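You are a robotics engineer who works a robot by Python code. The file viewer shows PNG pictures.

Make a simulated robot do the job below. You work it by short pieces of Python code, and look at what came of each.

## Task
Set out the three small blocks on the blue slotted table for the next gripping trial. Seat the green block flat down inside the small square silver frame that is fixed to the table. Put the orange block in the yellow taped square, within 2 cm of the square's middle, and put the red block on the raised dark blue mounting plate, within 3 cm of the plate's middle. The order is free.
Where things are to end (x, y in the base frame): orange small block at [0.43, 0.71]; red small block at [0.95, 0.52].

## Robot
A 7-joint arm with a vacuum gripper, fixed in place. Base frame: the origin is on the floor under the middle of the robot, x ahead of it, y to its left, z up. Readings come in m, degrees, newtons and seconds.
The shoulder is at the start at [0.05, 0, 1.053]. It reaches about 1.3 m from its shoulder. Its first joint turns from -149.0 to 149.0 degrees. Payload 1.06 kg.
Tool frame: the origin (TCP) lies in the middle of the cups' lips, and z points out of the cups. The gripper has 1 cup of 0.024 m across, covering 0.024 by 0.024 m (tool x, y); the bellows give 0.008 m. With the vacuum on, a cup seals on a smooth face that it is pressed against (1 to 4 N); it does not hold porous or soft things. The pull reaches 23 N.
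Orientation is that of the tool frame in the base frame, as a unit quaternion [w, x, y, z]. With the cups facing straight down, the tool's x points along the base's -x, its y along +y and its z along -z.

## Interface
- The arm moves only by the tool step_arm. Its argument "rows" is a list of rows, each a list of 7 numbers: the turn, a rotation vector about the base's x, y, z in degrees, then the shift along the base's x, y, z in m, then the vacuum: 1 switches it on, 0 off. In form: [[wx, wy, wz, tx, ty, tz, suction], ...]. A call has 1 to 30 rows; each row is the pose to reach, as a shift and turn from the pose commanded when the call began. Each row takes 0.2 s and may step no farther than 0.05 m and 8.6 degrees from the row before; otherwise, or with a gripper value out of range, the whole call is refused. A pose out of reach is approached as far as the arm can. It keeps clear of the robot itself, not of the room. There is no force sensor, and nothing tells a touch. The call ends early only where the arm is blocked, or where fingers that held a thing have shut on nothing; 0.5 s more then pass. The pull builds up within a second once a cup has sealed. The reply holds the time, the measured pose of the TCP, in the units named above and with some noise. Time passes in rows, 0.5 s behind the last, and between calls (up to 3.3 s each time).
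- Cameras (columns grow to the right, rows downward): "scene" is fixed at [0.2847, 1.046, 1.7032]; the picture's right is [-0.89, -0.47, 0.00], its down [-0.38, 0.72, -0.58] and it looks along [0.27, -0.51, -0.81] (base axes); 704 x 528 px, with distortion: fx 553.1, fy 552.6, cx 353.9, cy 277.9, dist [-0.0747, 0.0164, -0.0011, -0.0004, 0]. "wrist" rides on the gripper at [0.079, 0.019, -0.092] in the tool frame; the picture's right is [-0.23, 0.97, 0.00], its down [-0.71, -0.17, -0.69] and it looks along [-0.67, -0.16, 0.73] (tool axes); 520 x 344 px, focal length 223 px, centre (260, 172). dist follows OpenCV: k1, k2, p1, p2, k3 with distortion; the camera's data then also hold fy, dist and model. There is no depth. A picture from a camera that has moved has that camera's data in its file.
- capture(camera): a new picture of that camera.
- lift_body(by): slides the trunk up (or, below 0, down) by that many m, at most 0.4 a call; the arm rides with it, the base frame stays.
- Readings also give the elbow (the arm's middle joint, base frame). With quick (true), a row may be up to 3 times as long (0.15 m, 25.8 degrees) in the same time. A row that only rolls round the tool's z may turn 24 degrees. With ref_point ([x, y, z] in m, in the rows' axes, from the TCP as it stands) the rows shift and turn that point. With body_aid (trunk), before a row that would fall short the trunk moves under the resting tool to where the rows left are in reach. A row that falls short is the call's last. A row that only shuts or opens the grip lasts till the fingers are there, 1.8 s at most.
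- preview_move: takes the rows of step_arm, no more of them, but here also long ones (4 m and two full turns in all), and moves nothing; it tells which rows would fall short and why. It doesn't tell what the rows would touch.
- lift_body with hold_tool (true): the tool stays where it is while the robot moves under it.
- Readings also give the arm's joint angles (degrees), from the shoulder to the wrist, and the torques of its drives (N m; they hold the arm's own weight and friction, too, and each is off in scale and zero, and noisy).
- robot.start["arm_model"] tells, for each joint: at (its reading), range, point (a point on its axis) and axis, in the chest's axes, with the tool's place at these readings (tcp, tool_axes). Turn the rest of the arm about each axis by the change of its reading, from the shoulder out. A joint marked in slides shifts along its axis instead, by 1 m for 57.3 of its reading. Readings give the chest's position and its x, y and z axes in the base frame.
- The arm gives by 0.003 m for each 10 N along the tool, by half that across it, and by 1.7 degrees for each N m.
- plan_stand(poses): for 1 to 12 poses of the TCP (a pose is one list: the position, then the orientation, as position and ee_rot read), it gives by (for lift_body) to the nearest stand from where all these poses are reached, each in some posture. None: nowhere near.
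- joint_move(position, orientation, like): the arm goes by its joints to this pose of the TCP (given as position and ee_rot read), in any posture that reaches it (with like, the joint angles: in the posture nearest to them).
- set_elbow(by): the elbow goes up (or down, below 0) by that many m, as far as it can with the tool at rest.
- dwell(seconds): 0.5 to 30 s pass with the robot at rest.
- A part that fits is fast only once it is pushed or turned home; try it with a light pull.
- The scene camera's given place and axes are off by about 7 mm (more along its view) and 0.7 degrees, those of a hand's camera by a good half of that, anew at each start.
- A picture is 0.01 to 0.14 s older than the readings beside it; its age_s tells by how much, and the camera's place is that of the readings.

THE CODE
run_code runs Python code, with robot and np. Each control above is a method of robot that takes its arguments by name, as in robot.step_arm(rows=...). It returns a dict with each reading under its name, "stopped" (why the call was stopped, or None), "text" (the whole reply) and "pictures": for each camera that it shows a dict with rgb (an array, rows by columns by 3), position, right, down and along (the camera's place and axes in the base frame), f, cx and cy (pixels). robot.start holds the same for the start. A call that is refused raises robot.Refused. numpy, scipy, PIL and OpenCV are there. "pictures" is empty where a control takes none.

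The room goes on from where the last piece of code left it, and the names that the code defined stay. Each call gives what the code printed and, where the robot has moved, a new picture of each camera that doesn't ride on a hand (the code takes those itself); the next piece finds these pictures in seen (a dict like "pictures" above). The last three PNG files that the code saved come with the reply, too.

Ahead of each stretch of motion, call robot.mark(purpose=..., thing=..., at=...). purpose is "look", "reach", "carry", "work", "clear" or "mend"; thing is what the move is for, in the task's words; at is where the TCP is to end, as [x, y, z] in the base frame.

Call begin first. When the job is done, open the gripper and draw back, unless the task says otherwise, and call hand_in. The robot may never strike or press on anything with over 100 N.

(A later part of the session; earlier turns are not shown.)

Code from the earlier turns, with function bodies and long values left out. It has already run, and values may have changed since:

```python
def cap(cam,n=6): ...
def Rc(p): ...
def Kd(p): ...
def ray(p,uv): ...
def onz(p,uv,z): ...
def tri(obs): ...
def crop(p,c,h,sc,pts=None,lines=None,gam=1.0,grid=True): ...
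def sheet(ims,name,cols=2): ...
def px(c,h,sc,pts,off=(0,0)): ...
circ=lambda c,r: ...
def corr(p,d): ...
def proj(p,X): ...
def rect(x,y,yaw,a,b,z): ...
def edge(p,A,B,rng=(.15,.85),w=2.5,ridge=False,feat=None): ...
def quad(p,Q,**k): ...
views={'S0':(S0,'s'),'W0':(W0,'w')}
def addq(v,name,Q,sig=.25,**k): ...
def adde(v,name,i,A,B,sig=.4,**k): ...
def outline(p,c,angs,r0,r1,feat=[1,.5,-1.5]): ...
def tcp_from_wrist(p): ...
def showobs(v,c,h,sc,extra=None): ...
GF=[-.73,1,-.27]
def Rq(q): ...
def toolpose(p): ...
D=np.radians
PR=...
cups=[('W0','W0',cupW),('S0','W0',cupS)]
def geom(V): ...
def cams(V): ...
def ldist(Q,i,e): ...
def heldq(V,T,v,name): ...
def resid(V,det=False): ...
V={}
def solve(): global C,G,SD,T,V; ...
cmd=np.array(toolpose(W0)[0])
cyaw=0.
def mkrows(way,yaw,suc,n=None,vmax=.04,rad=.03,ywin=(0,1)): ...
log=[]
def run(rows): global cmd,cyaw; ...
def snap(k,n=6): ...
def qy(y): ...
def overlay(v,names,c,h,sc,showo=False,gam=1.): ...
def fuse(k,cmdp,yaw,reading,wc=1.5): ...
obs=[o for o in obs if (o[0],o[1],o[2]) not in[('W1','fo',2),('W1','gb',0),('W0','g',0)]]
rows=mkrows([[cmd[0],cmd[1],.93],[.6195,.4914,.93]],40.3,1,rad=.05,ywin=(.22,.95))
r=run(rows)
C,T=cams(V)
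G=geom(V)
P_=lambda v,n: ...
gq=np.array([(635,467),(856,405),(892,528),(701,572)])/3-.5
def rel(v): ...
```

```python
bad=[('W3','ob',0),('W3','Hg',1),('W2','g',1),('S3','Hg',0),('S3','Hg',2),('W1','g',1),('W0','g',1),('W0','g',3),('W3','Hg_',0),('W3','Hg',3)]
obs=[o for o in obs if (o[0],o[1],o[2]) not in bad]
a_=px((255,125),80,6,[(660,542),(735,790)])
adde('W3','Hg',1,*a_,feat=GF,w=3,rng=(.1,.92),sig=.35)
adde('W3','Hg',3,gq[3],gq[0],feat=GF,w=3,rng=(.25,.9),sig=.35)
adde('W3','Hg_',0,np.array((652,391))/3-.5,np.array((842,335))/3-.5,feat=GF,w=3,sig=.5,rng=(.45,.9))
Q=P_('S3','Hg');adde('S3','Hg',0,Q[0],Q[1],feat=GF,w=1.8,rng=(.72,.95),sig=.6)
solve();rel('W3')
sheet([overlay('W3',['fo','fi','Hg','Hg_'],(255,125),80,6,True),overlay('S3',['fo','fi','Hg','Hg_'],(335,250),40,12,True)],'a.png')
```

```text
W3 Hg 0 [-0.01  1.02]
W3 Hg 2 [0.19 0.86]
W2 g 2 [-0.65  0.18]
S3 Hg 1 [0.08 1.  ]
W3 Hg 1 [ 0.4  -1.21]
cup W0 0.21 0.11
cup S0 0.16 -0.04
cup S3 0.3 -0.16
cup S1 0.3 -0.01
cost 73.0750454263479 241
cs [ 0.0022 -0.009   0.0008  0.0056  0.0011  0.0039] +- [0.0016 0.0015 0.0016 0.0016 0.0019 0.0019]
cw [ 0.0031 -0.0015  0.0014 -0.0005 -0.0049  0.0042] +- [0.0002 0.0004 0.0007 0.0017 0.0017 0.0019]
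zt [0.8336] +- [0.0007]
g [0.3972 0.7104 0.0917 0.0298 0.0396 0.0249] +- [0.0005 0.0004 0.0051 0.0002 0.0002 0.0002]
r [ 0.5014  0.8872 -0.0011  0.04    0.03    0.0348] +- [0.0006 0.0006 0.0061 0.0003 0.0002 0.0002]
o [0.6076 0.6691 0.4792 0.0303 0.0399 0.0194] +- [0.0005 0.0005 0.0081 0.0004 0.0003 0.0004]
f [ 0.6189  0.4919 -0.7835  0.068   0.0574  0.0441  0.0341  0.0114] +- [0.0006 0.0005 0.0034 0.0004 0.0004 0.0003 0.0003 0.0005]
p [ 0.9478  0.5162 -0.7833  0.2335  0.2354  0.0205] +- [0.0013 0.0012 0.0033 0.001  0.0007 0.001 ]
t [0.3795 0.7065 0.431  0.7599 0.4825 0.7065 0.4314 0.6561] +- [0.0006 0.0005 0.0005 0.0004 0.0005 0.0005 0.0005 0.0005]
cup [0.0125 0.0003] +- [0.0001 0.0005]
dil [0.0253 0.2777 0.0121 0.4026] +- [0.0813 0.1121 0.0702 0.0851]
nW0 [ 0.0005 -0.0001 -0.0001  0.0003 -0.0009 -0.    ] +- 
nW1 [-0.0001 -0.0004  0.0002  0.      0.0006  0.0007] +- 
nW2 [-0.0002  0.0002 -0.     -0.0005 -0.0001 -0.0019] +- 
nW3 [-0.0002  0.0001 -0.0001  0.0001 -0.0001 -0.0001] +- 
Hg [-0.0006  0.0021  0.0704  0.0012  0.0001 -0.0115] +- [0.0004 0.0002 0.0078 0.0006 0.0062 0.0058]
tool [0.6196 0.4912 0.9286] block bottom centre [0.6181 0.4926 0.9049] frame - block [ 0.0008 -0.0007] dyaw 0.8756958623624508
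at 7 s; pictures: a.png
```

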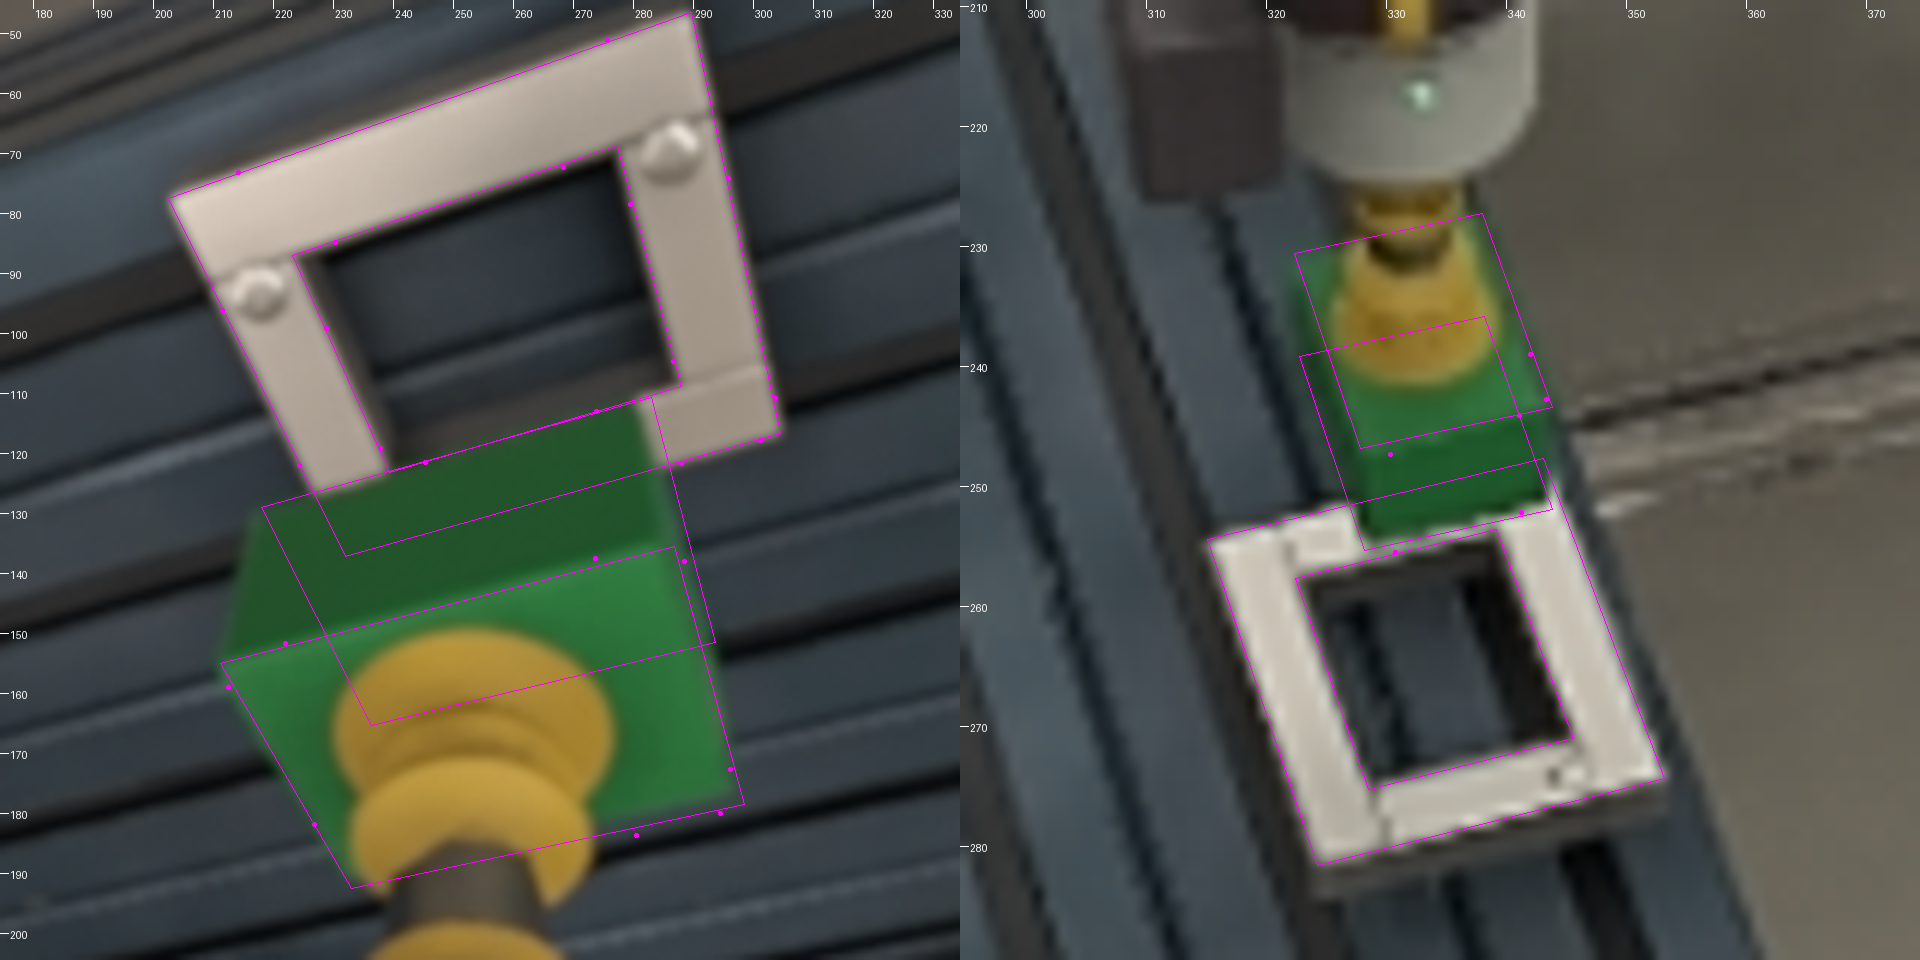

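```python
I=views['W3'][0]['rgb']
print(I[172:184,290].round().T);print(I[140,280:294].round().T);print(I[170,288:302].round().T);print(I[116,276:290].round().T)
print([ (o[1],o[2],o[3].round(1).tolist()) for o in obs if o[0]=='W3' and o[1][0]=='H'])
sheet([crop(views['W3'][0],(255,150),50,8),overlay('W3',['Hg','Hg_'],(255,150),50,8,True)],'a.png')
```

```text
[[ 44.  45.  45.  45.  47.  52.  55.  56.  58.  56.  41.  22.]
 [112. 112. 113. 112. 110. 106.  96.  80.  70.  62.  46.  25.]
 [ 57.  58.  59.  59.  60.  64.  68.  67.  68.  65.  48.  28.]]
[[ 49.  48.  48.  50.  50.  49.  50.  52.  55.  56.  50.  47.  49.  51.]
 [123. 123. 122. 123. 122. 116. 110. 103.  98.  91.  76.  64.  60.  61.]
 [ 64.  64.  63.  64.  65.  63.  62.  63.  66.  68.  64.  62.  64.  66.]]
[[ 44.  44.  45.  46.  46.  48.  50.  53.  58.  63.  68.  70.  68.  64.]
 [112. 112. 113. 114. 114. 114. 110. 100.  89.  82.  79.  79.  76.  71.]
 [ 58.  58.  58.  59.  59.  61.  62.  63.  68.  76.  82.  85.  83.  78.]]
[[ 36.  36.  36.  37.  40.  58.  97. 134. 150. 153. 153. 153. 154. 155.]
 [ 83.  84.  83.  82.  82.  90. 114. 136. 142. 142. 142. 142. 142. 143.]
 [ 44.  44.  44.  43.  44.  57.  87. 116. 127. 128. 128. 128. 128. 130.]]
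[('Hg', 0, [[222.1, 151.8], [273.8, 137.5]]), ('Hg', 2, [[294.5, 180.1], [280.6, 183.7]]), ('Hg', 1, [[288.5, 138.1], [296.3, 172.8]]), ('Hg', 3, [[226.9, 181.9], [212.6, 159.1]]), ('Hg_', 0, [[245.4, 121.6], [273.9, 113.1]])]
at 7 s; pictures: a.png
```

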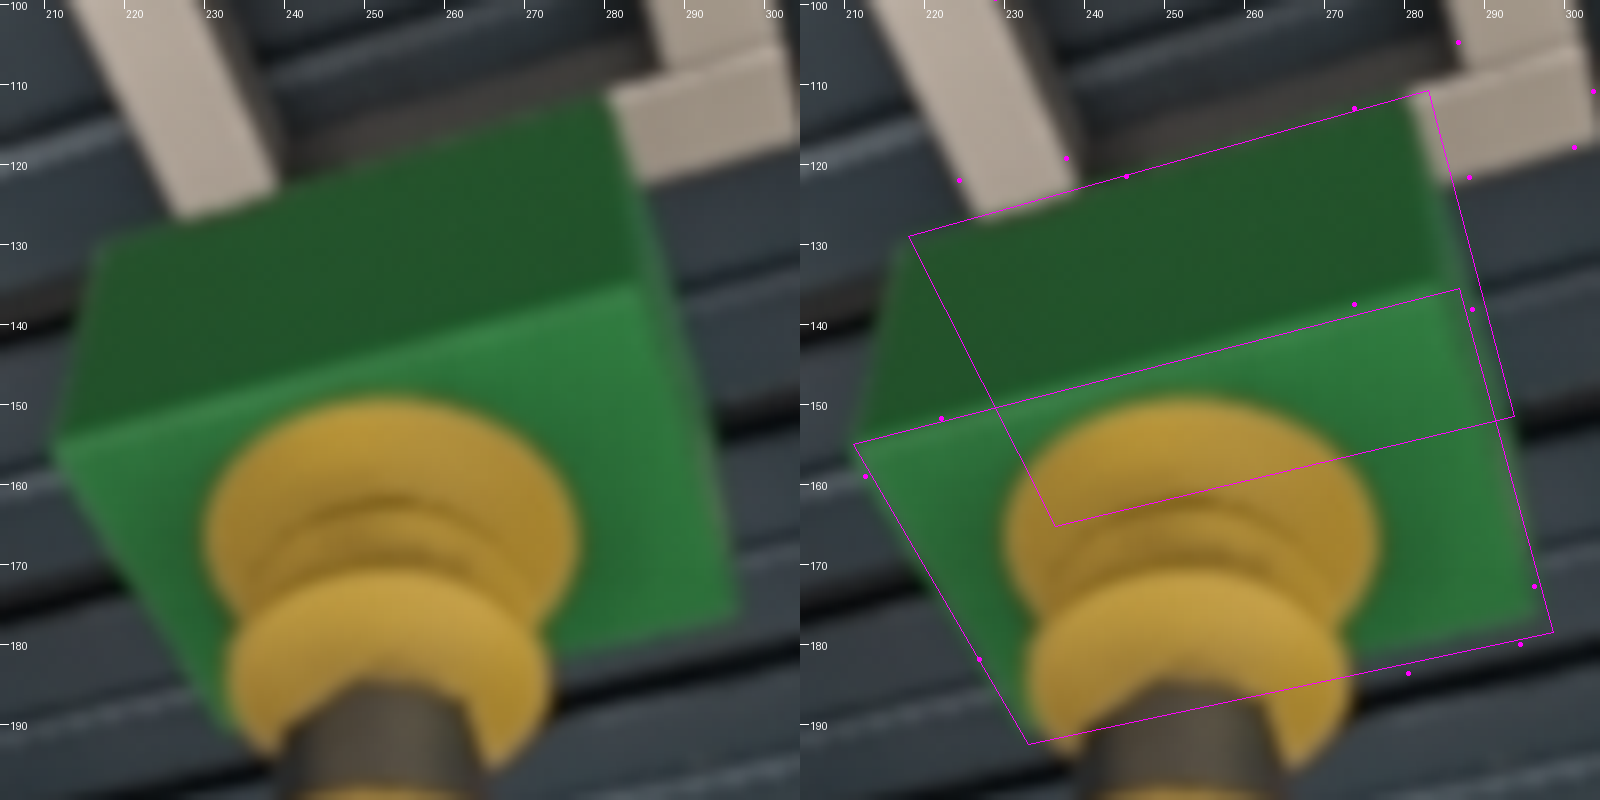

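```python
bad=[('W3','Hg',1),('W3','Hg',2),('W3','Hg_',0),('W2','g',2)]
obs=[o for o in obs if (o[0],o[1],o[2]) not in bad]
for v,n,nb in(('W3','Hg','Hg_'),('W2','g','gb')):
    obs.append((v,n,1,np.array([(284.8,134.8),(296.9,176.8)]),.35))
    obs.append((v,nb,1,np.array([(281.1,111.3),(281.1,111.3)]),.6))
    obs.append((v,nb,3,np.array([(216.5,130.2),(216.5,130.2)]),.6))
    obs.append((v,nb,0,np.array([(216.5,130.0),(281.0,111.2)]),.4))
    adde(v,n,2,gq[2],gq[3],feat=GF,w=2.5,rng=(.05,.27),sig=.35)
solve();rel('W3')
sheet([overlay('W3',['fo','fi','Hg','Hg_'],(255,125),80,6,True),overlay('S3',['fo','fi','Hg','Hg_'],(335,250),40,12,True)],'a.png')
```

```text
S0 g 0 [0.51 0.39]
cup W0 0.23 0.11
cup S0 0.18 -0.04
cup S3 0.27 -0.16
cup S1 0.21 0.01
cost 56.97523536936694 253
cs [ 0.0011 -0.0091 -0.0007  0.0055 -0.0002  0.0051] +- [0.0016 0.0015 0.0016 0.0016 0.0019 0.0019]
cw [ 0.003  -0.0012  0.0001 -0.0004 -0.0057  0.0038] +- [0.0002 0.0004 0.0007 0.0017 0.0016 0.0018]
zt [0.8347] +- [0.0007]
g [0.3968 0.7106 0.086  0.0296 0.0398 0.0245] +- [0.0005 0.0004 0.0043 0.0002 0.0002 0.0002]
r [ 0.5009  0.8876 -0.0009  0.04    0.03    0.0348] +- [0.0006 0.0006 0.0061 0.0003 0.0002 0.0002]
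o [0.6071 0.6695 0.4794 0.0303 0.04   0.0195] +- [0.0005 0.0005 0.0081 0.0004 0.0003 0.0004]
f [ 0.6187  0.4919 -0.7835  0.0684  0.0578  0.0442  0.0341  0.011 ] +- [0.0006 0.0005 0.0034 0.0004 0.0004 0.0003 0.0003 0.0005]
p [ 0.9471  0.5169 -0.7825  0.2334  0.2353  0.0205] +- [0.0013 0.0012 0.0032 0.001  0.0007 0.001 ]
t [0.379  0.7067 0.4304 0.7602 0.4819 0.7068 0.4307 0.6564] +- [0.0006 0.0005 0.0005 0.0004 0.0005 0.0005 0.0005 0.0005]
cup [ 0.0126 -0.0001] +- [0.0001 0.0005]
dil [-0.0041  0.2165 -0.0011  0.3923] +- [0.0813 0.1123 0.0684 0.0797]
nW0 [ 0.0005 -0.0001 -0.0001  0.0002 -0.0006 -0.0001] +- 
nW1 [-0.0001 -0.0004  0.0003 -0.0004  0.0007  0.0008] +- 
nW2 [-0.0002  0.0001  0.     -0.0008 -0.0004 -0.0015] +- 
nW3 [-0.0002  0.0003 -0.0002  0.0003 -0.0002 -0.0001] +- 
Hg [ 0.0003  0.0011  0.0854 -0.0004 -0.0043  0.0001] +- [0.0004 0.0002 0.0057 0.0006 0.0053 0.0052]
tool [0.6197 0.4912 0.9288] block bottom centre [0.6193 0.4922 0.9039] frame - block [-0.0006 -0.0003] dyaw 0.012031775506005472
at 7 s; pictures: a.png
```

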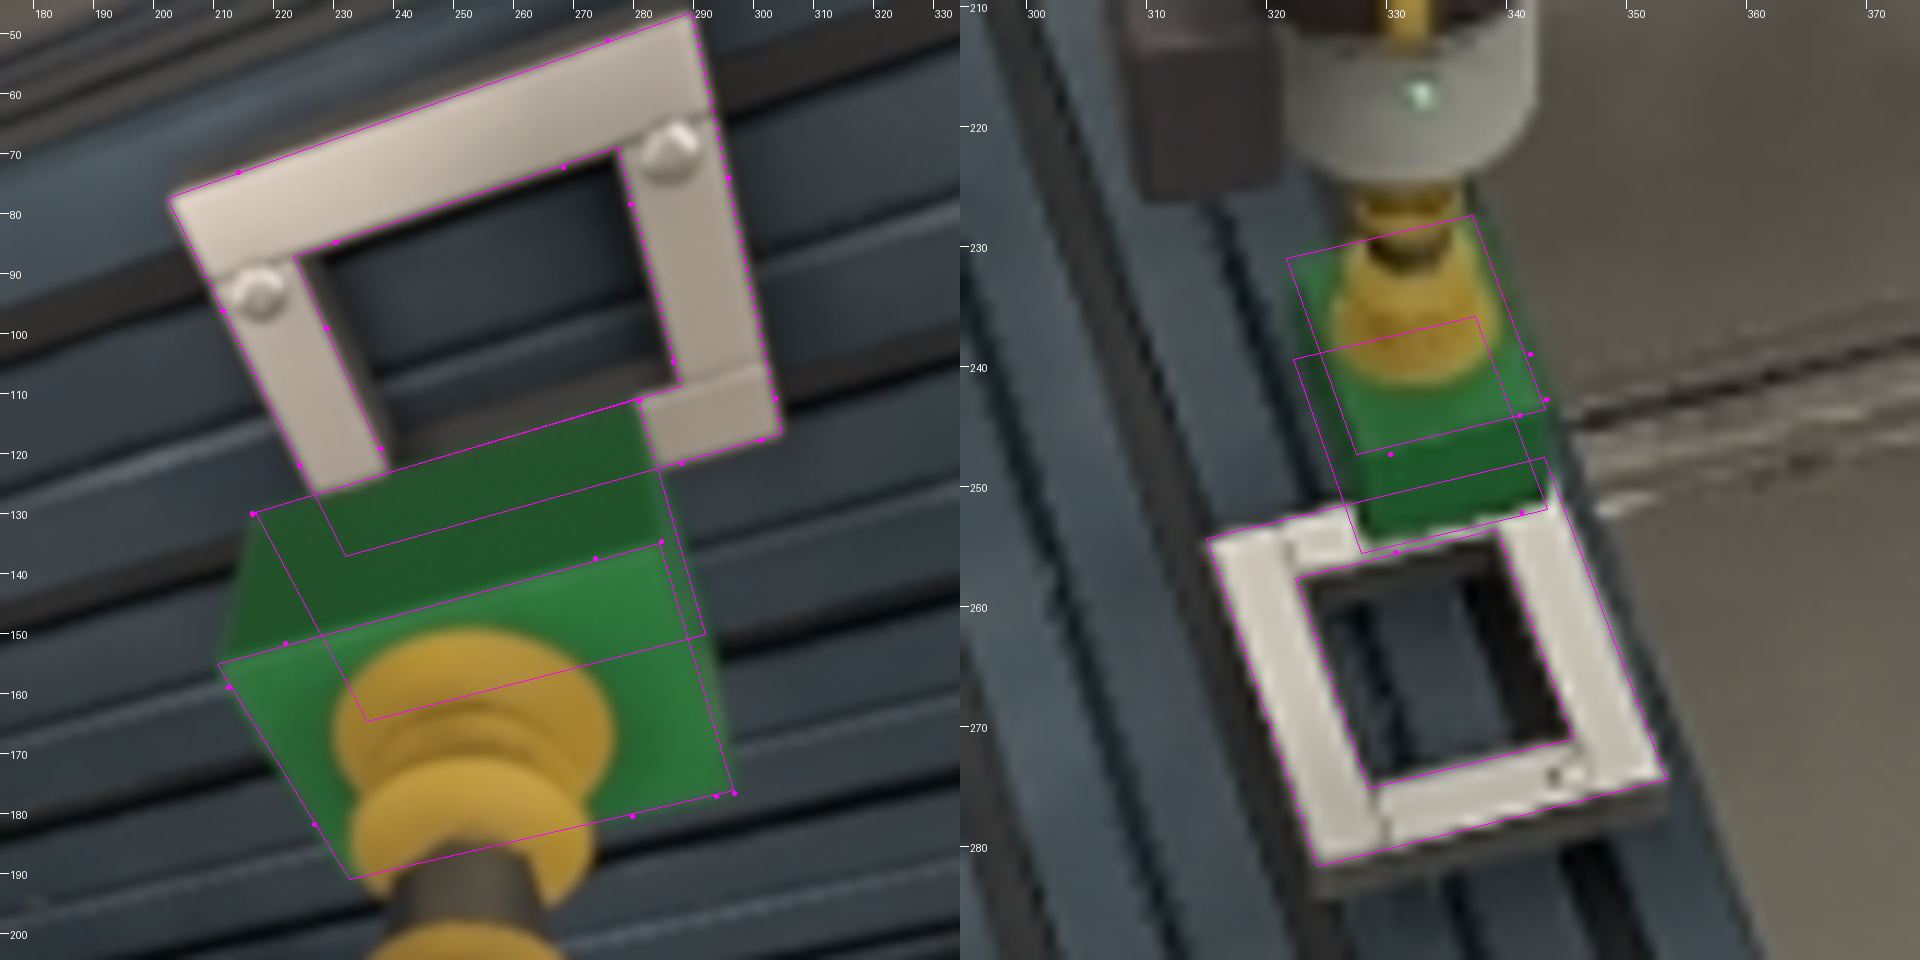

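```python
r=run(mkrows([[.6191,.4911,.8755]],40.3,1,n=5));snap(4);fuse(4,cmd,40.2,r['position']);C,T=cams(V);rel('W4')
sheet([overlay('W4',['fo','fi','Hg','Hg_'],(255,150),80,6,True),overlay('S4',['fo','fi','Hg','Hg_'],(335,258),30,16,True)],'a.png')
```

```text
cmd [0.6191 0.4911 0.8755] 40.3 stopped None
t: 8.5
position: [0.6184, 0.491, 0.8742]
ee_rot: [-0.001, -0.343, 0.939, 0.001]
joint angles: [-40.8, 91.1, 8.8, 6.8, 0.1, -91.2, 0.6]
joint torques: [-0.12, 4.27, 0.25, -1.71, 0.11, -0.18, 0.22]
elbow: [0.5459, 0.426, 1.0655]
joints allow a turn about the tool's z of: [170.0, -170.0]
trunk travel left (down, up): [-0.548, 0.162]
chest position: [-0.0001, -0.0004, 1.0536]
chest axes: [[1.0, 0.0, 0.0], [0.0, 1.0, -0.0001], [0.0, 0.0001, 1.0]]
tool from cam [0.6181 0.4918 0.875 ] [ 0.1228  0.0942 40.2469]
fused [0.6186 0.4913 0.875 ]
tool [0.6186 0.4913 0.875 ] block bottom centre [0.6182 0.4923 0.8501] frame - block [ 0.0005 -0.0004] dyaw 0.016776568585729925
at 9 s; pictures: scene, w.png, a.png
```

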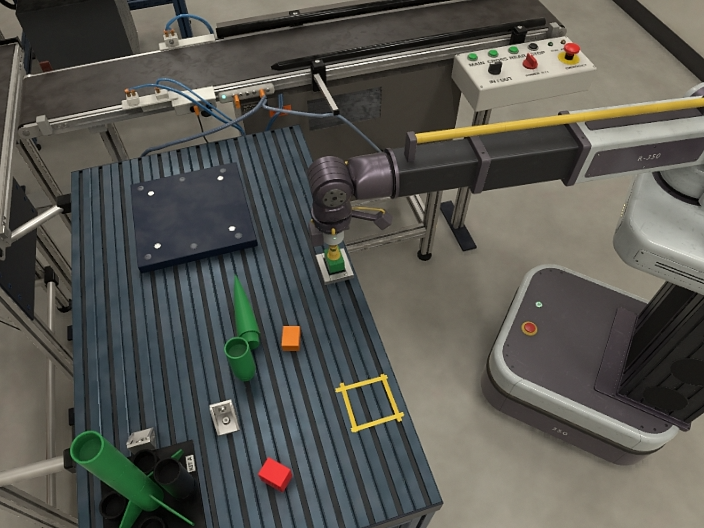

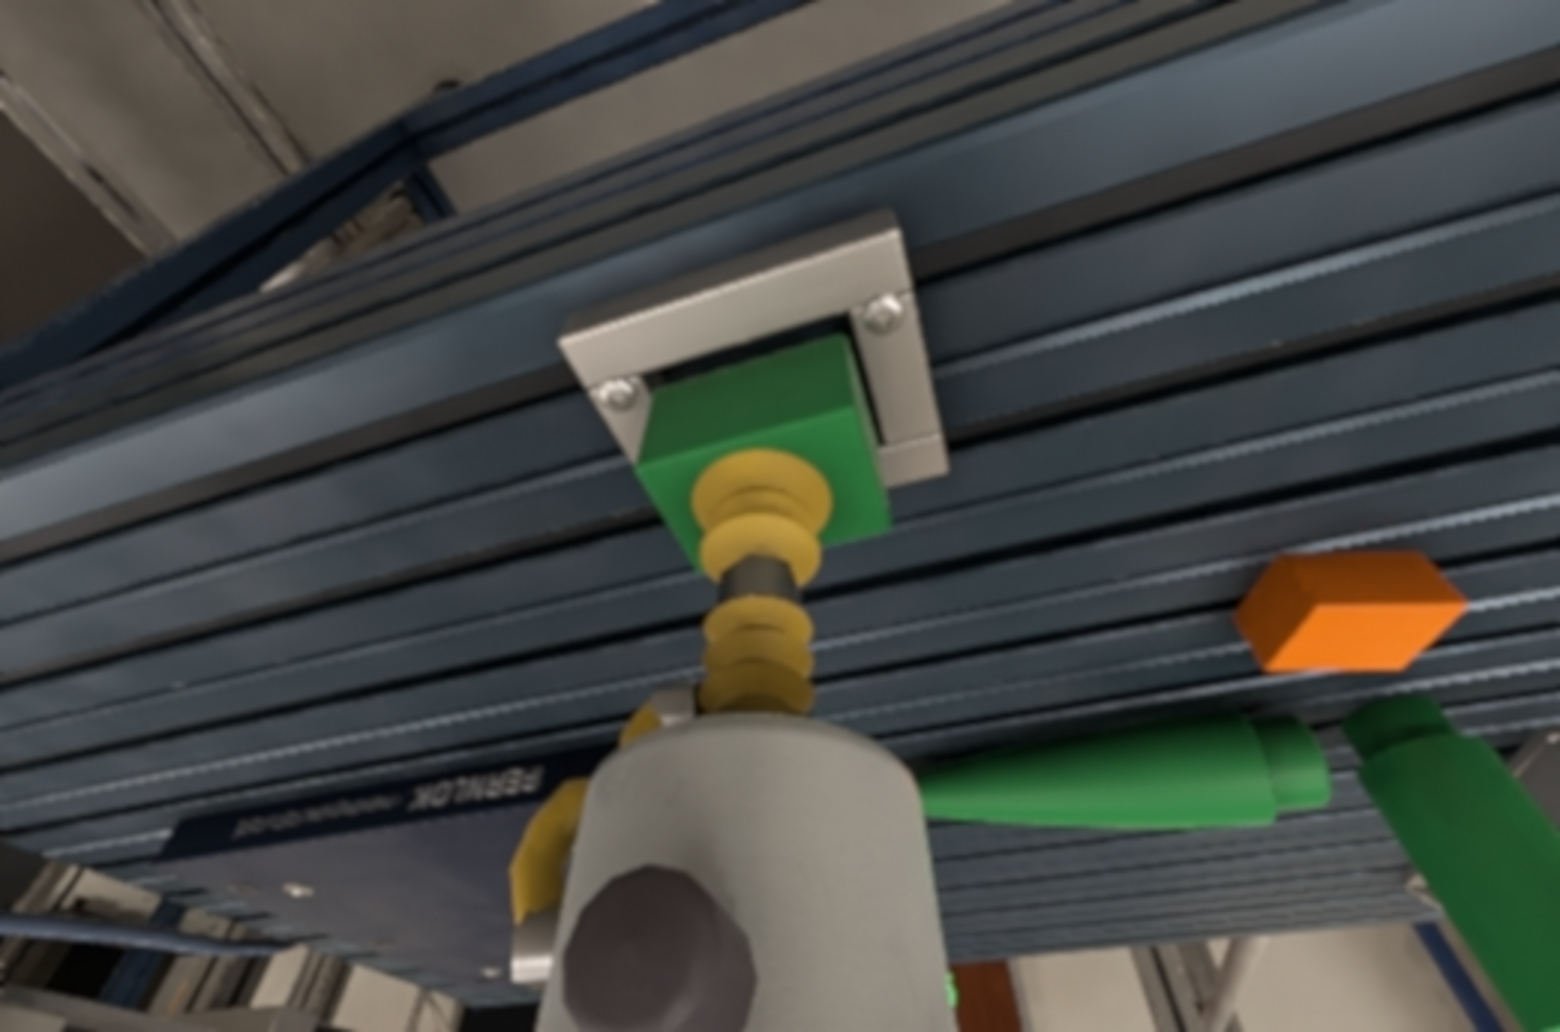

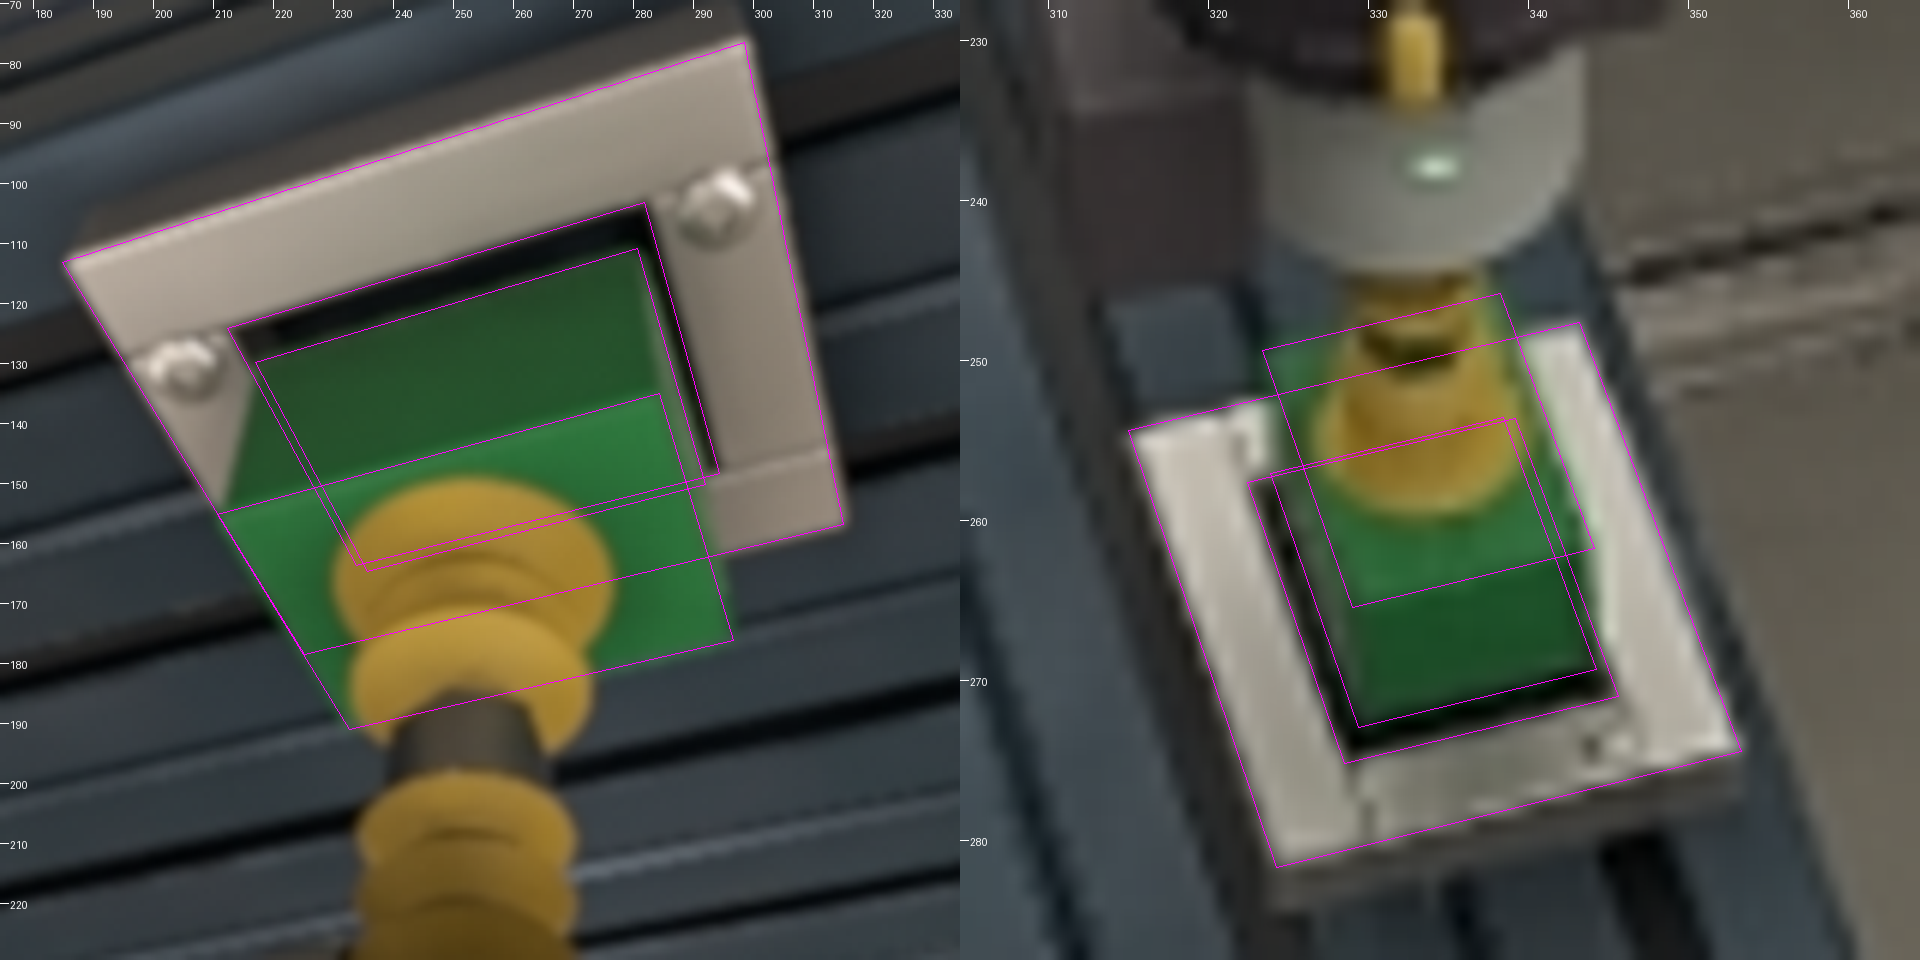

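```python
r=run(mkrows([[.6192,.4911,.8585]],40.3,1,n=4));snap(5);fuse(5,[.6192,.4911,.8593],40.2,r['position']);C,T=cams(V);rel('W5')
sheet([overlay('W5',['fo','fi','Hg'],(255,160),80,6,True),overlay('S5',['fo','Hg'],(335,258),30,16,True)],'a.png')
```

```text
cmd [0.6192 0.4911 0.8585] 40.3 stopped None
t: 9.5
position: [0.6191, 0.4914, 0.8583]
ee_rot: [0.0, -0.343, 0.939, 0.001]
joint angles: [-40.8, 89.9, 8.8, 6.8, 0.1, -90.0, 0.6]
joint torques: [0.43, 1.56, -0.47, -1.92, -0.07, -0.02, 0.22]
elbow: [0.5435, 0.4277, 1.0525]
joints allow a turn about the tool's z of: [170.0, -170.0]
trunk travel left (down, up): [-0.548, 0.162]
chest position: [-0.0002, -0.0005, 1.0536]
chest axes: [[1.0, 0.0, 0.0001], [0.0, 1.0, 0.0], [-0.0001, 0.0, 1.0]]
tool from cam [0.6189 0.4921 0.8591] [ 0.0799 -0.0592 40.1814]
fused [0.6191 0.4915 0.859 ]
tool [0.6191 0.4915 0.859 ] block bottom centre [0.6187 0.4925 0.8341] frame - block [-0.     -0.0006] dyaw 0.016776568585729925
at 10 s; pictures: scene, w.png, a.png
```

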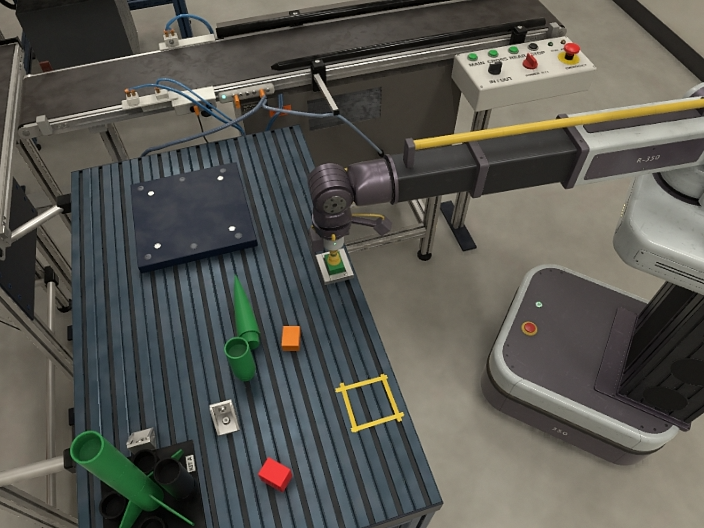

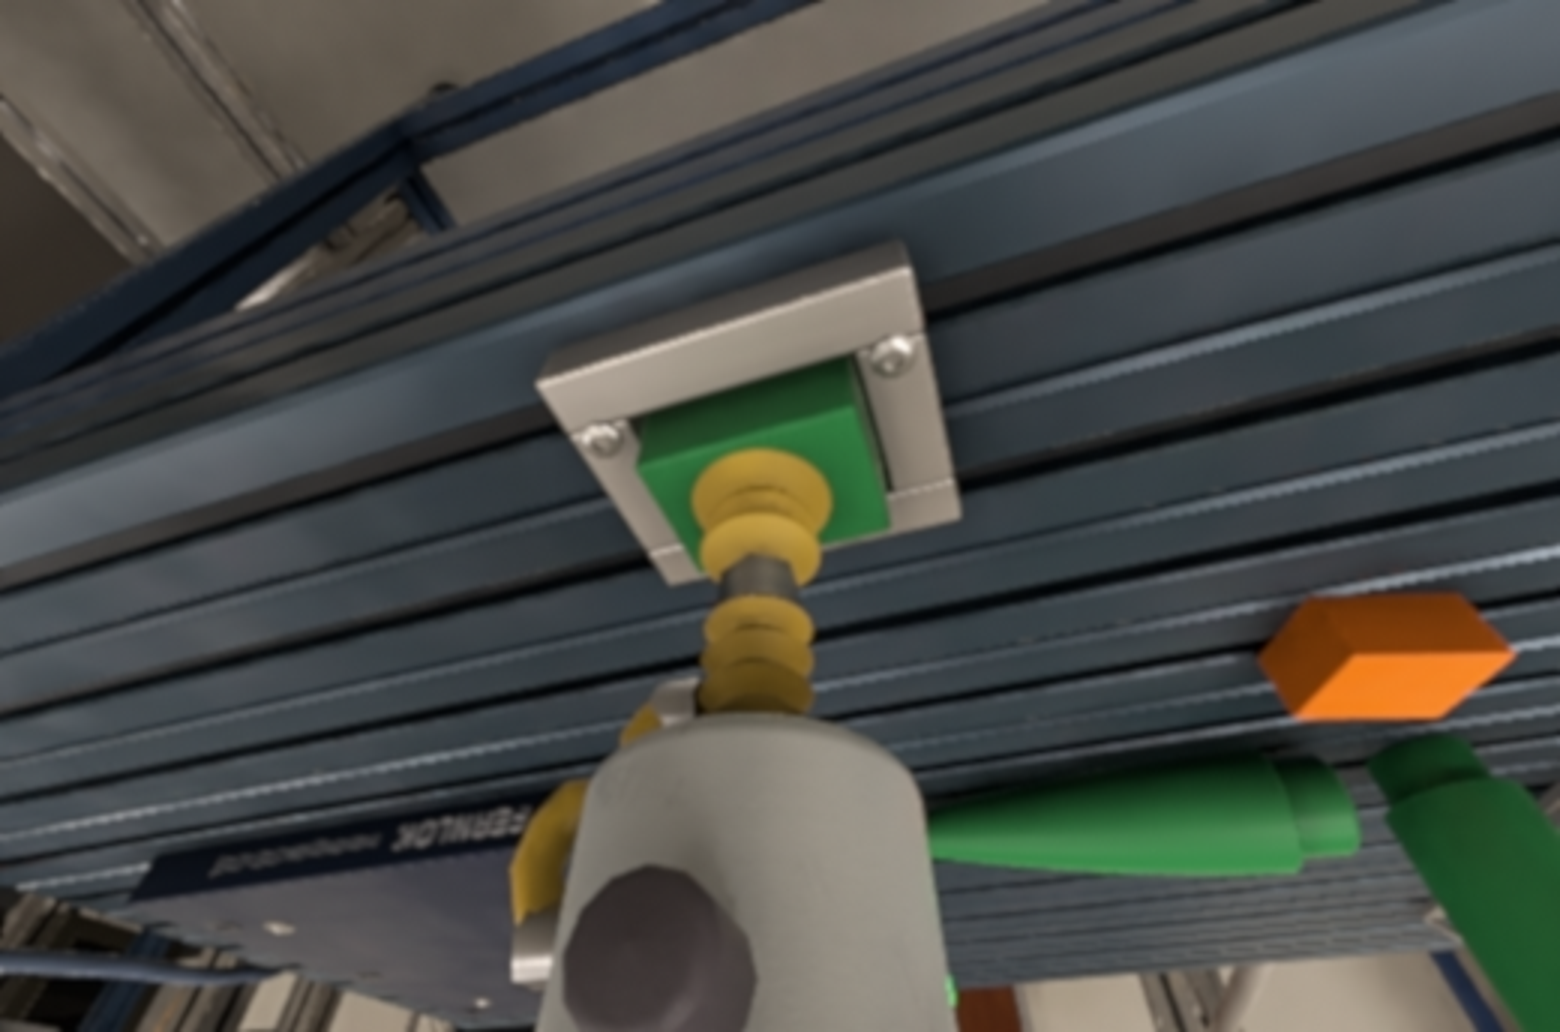

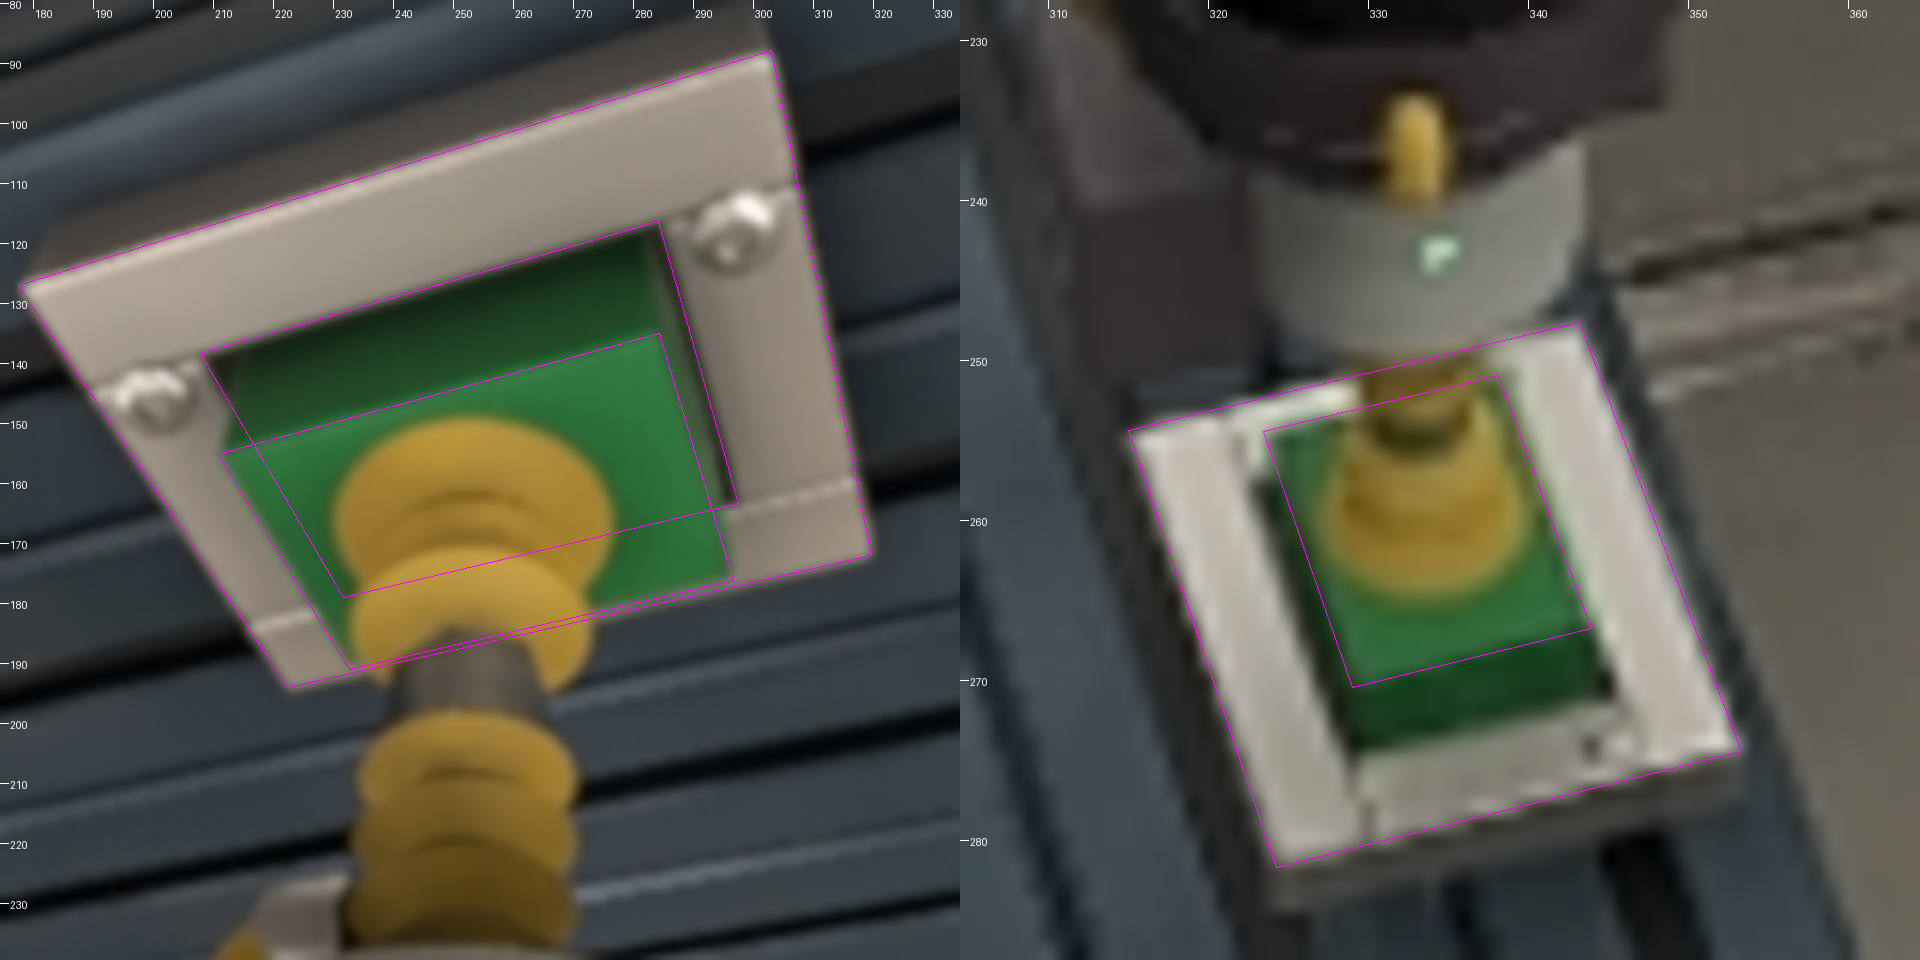

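```python
robot.mark(purpose='clear',thing='green block',at=[.6192,.4911,.89])
rows=[[0,0,0,0,0,0,0]]*3+mkrows([[.6192,.4911,.89]],cyaw,0,n=3)
r=run(rows)
p=robot.capture(camera='scene')['pictures']['scene'];print(p['rgb'][264,335],p['rgb'][268,336])
im1=crop(p,(335,258),30,12)
Qg=rect(V['f'][0],V['f'][1],D(45),.03,.04,.8593)
pw=robot.capture(camera='wrist')['pictures']['wrist'];c_=pw['rgb'][170,286].astype(int);print(c_)
if c_[1]-c_[0]<35:
    robot.mark(purpose='reach',thing='orange block',at=[.6071,.6695,.8535])
    r=run(mkrows([[.617,.52,.915],[.6071,.6693,.915],[.6071,.6693,.88]],cyaw,0,rad=.04));snap(6);fuse(6,cmd,40.2,r['position']);C,T=cams(V)
    sheet([im1,overlay('W6',['o','ob'],(255,140),60,6)],'a.png')
else: im1.save('a.png')
for a,b in[((88,447),(515,277)),((236,347),(318,211)),((168,471),(435,187))]: print(tri([(C['S0'],a),(C['W0'],b)]))
```

```text
cmd [0.6192 0.4911 0.89  ] 40.3 stopped None
t: 11.5
position: [0.6182, 0.4917, 0.8898]
ee_rot: [0.0, -0.343, 0.939, 0.001]
joint angles: [-40.8, 92.2, 8.8, 6.8, 0.1, -92.2, 0.6]
joint torques: [0.08, 21.93, 1.76, -0.22, 0.1, -0.28, 0.17]
elbow: [0.5444, 0.4265, 1.0795]
joints allow a turn about the tool's z of: [170.0, -170.0]
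trunk travel left (down, up): [-0.548, 0.162]
chest position: [-0.0001, -0.0004, 1.0536]
chest axes: [[1.0, 0.0, 0.0], [0.0, 1.0, -0.0001], [0.0, 0.0001, 1.0]]
[ 52 119  65] [ 59 117  71]
[52 61 66]
cmd [0.6071 0.6693 0.88  ] 40.3 stopped None
t: 13.7
position: [0.6084, 0.6699, 0.878]
ee_rot: [0.0, -0.343, 0.939, 0.0]
joint angles: [-50.2, 91.2, 12.2, 10.3, 0.1, -91.2, 10.1]
joint torques: [-0.19, 25.89, 0.58, -1.49, 0.13, 0.01, 0.33]
elbow: [0.5438, 0.5936, 1.0675]
joints allow a turn about the tool's z of: [160.0, -180.0]
trunk travel left (down, up): [-0.548, 0.162]
chest position: [-0.0001, -0.0003, 1.0536]
chest axes: [[1.0, 0.0, 0.0], [0.0, 1.0, -0.0002], [0.0, 0.0002, 1.0]]
tool from cam [0.6063 0.6713 0.8785] [ 0.1502 -0.1612 40.2624]
fused [0.6072 0.67   0.879 ]
(array([0.6534, 1.0069, 1.0785]), [array([0. , 0.2]), array([-0.1,  0.1])])
(array([0.6446, 0.7612, 0.9279]), [array([-0. ,  0.3]), array([-0.2,  0.2])])
(array([0.6149, 0.97  , 0.9323]), [array([0. , 0.2]), array([-0.1,  0.1])])
at 14 s; pictures: scene, w.png, a.png
```

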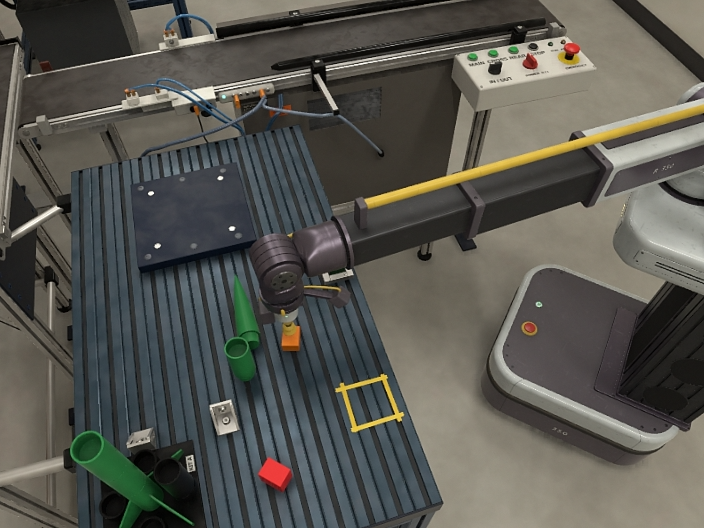

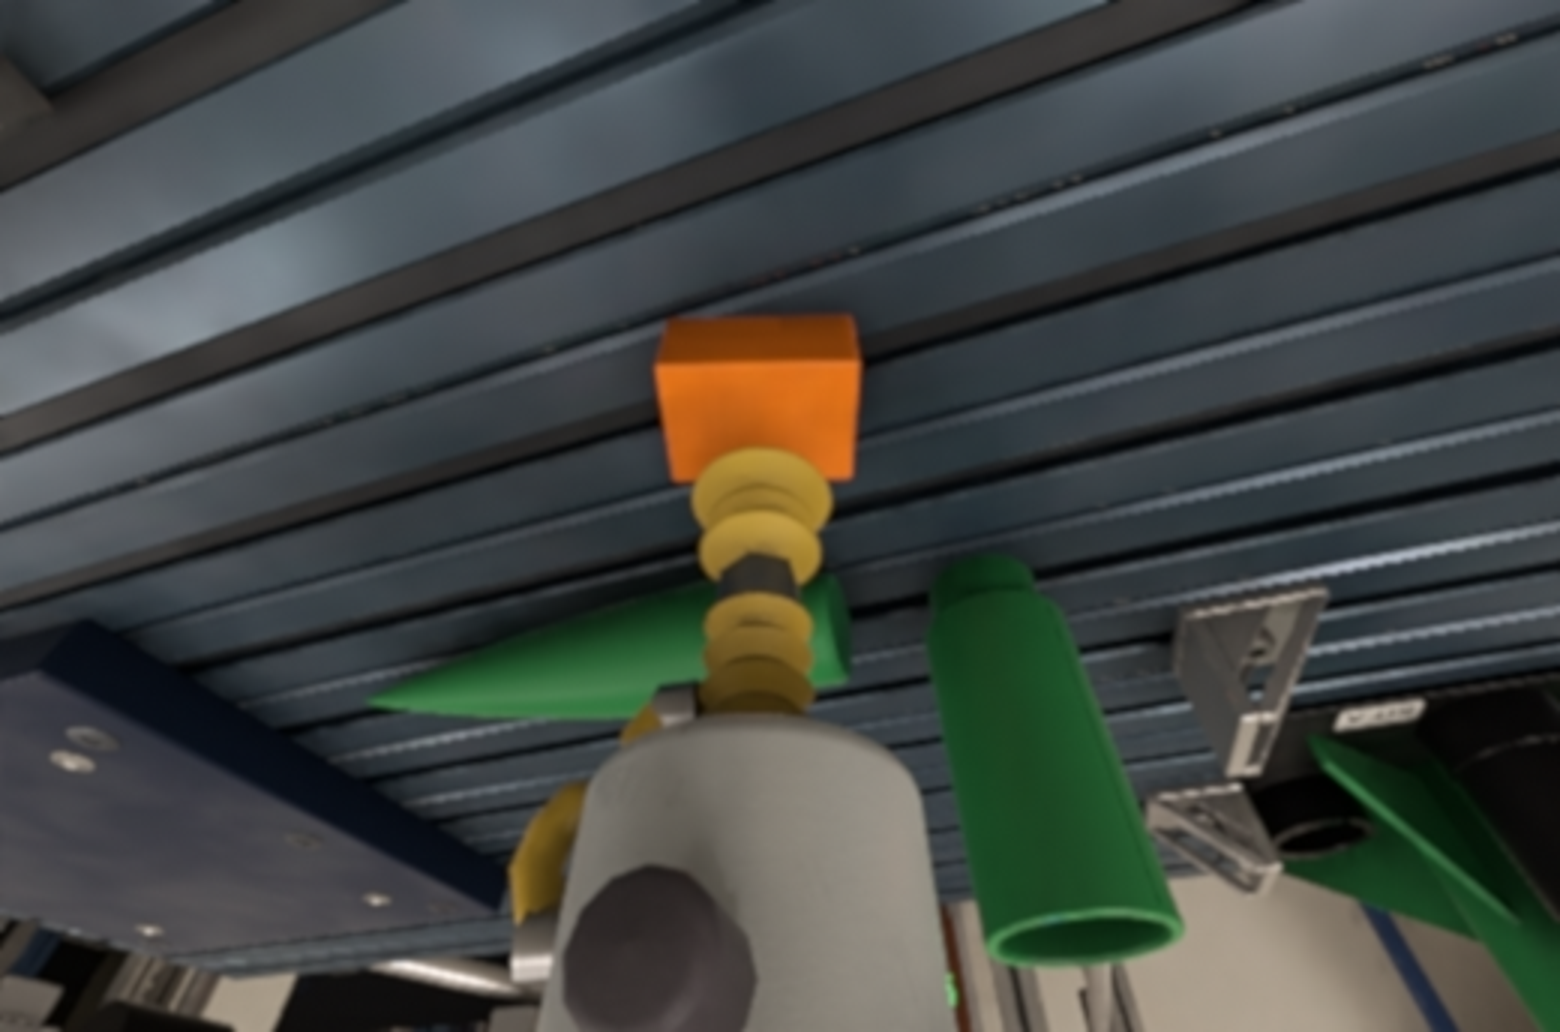

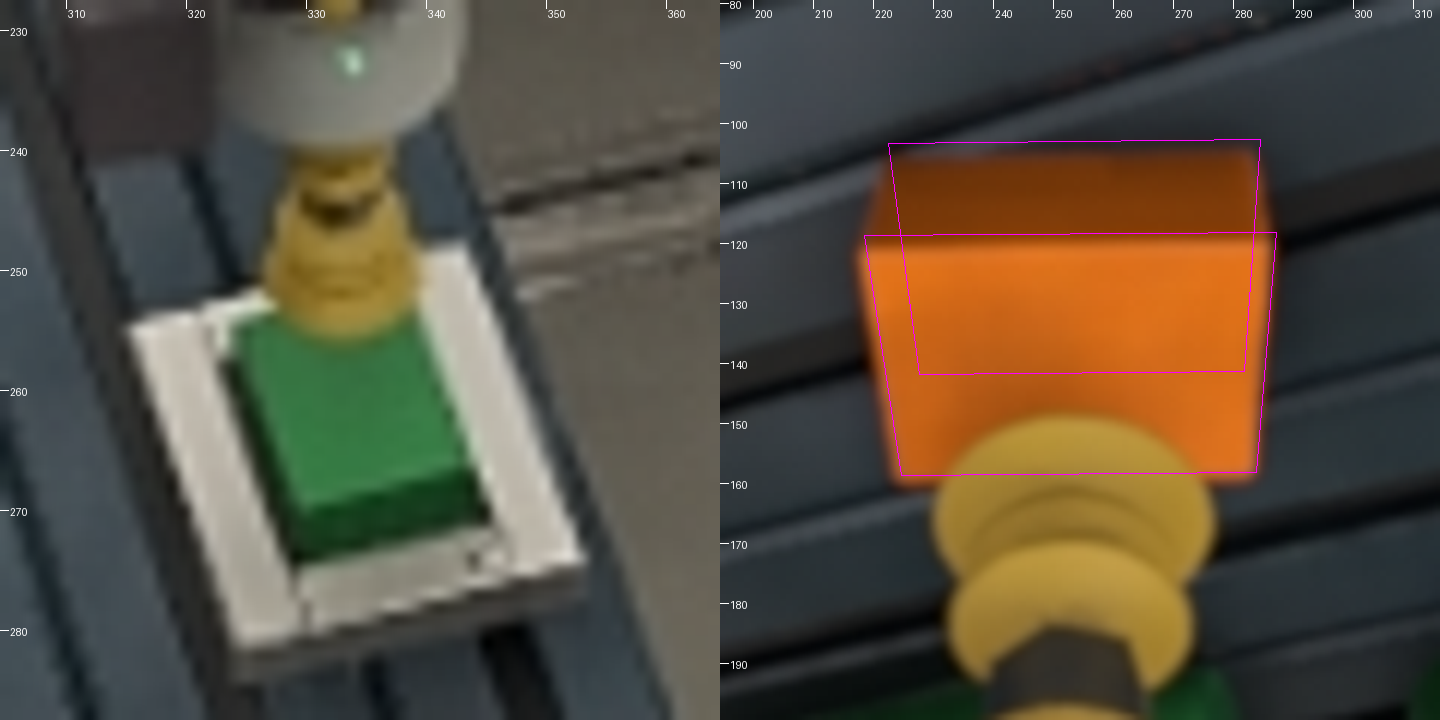

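```python
rows=mkrows([[.6075,.6692,.8530]],cyaw,0,n=4)
for q in rows[-2:]: q[6]=1
r=run(rows);snap(7,3)
sheet([crop(views['W6'][0],(255,165),50,7),crop(views['W7'][0],(255,165),50,7)],'a.png')
```

```text
cmd [0.6075 0.6692 0.853 ] 40.3 stopped None
t: 14.9
position: [0.6076, 0.6691, 0.8548]
ee_rot: [0.001, -0.343, 0.939, 0.001]
joint angles: [-50.2, 89.6, 12.1, 10.3, 0.1, -89.5, 10.0]
joint torques: [2.33, -2.84, -1.37, -2.75, 0.01, -0.21, 0.1]
elbow: [0.5448, 0.5919, 1.0474]
joints allow a turn about the tool's z of: [160.0, -180.0]
trunk travel left (down, up): [-0.548, 0.162]
chest position: [-0.0004, -0.0007, 1.0537]
chest axes: [[1.0, 0.0, 0.0004], [0.0, 1.0, 0.0002], [-0.0004, -0.0002, 1.0]]
tool from cam [0.606  0.6689 0.8546] [ 0.1442 -0.1785 40.2532]
at 15 s; pictures: scene, w.png, a.png
```

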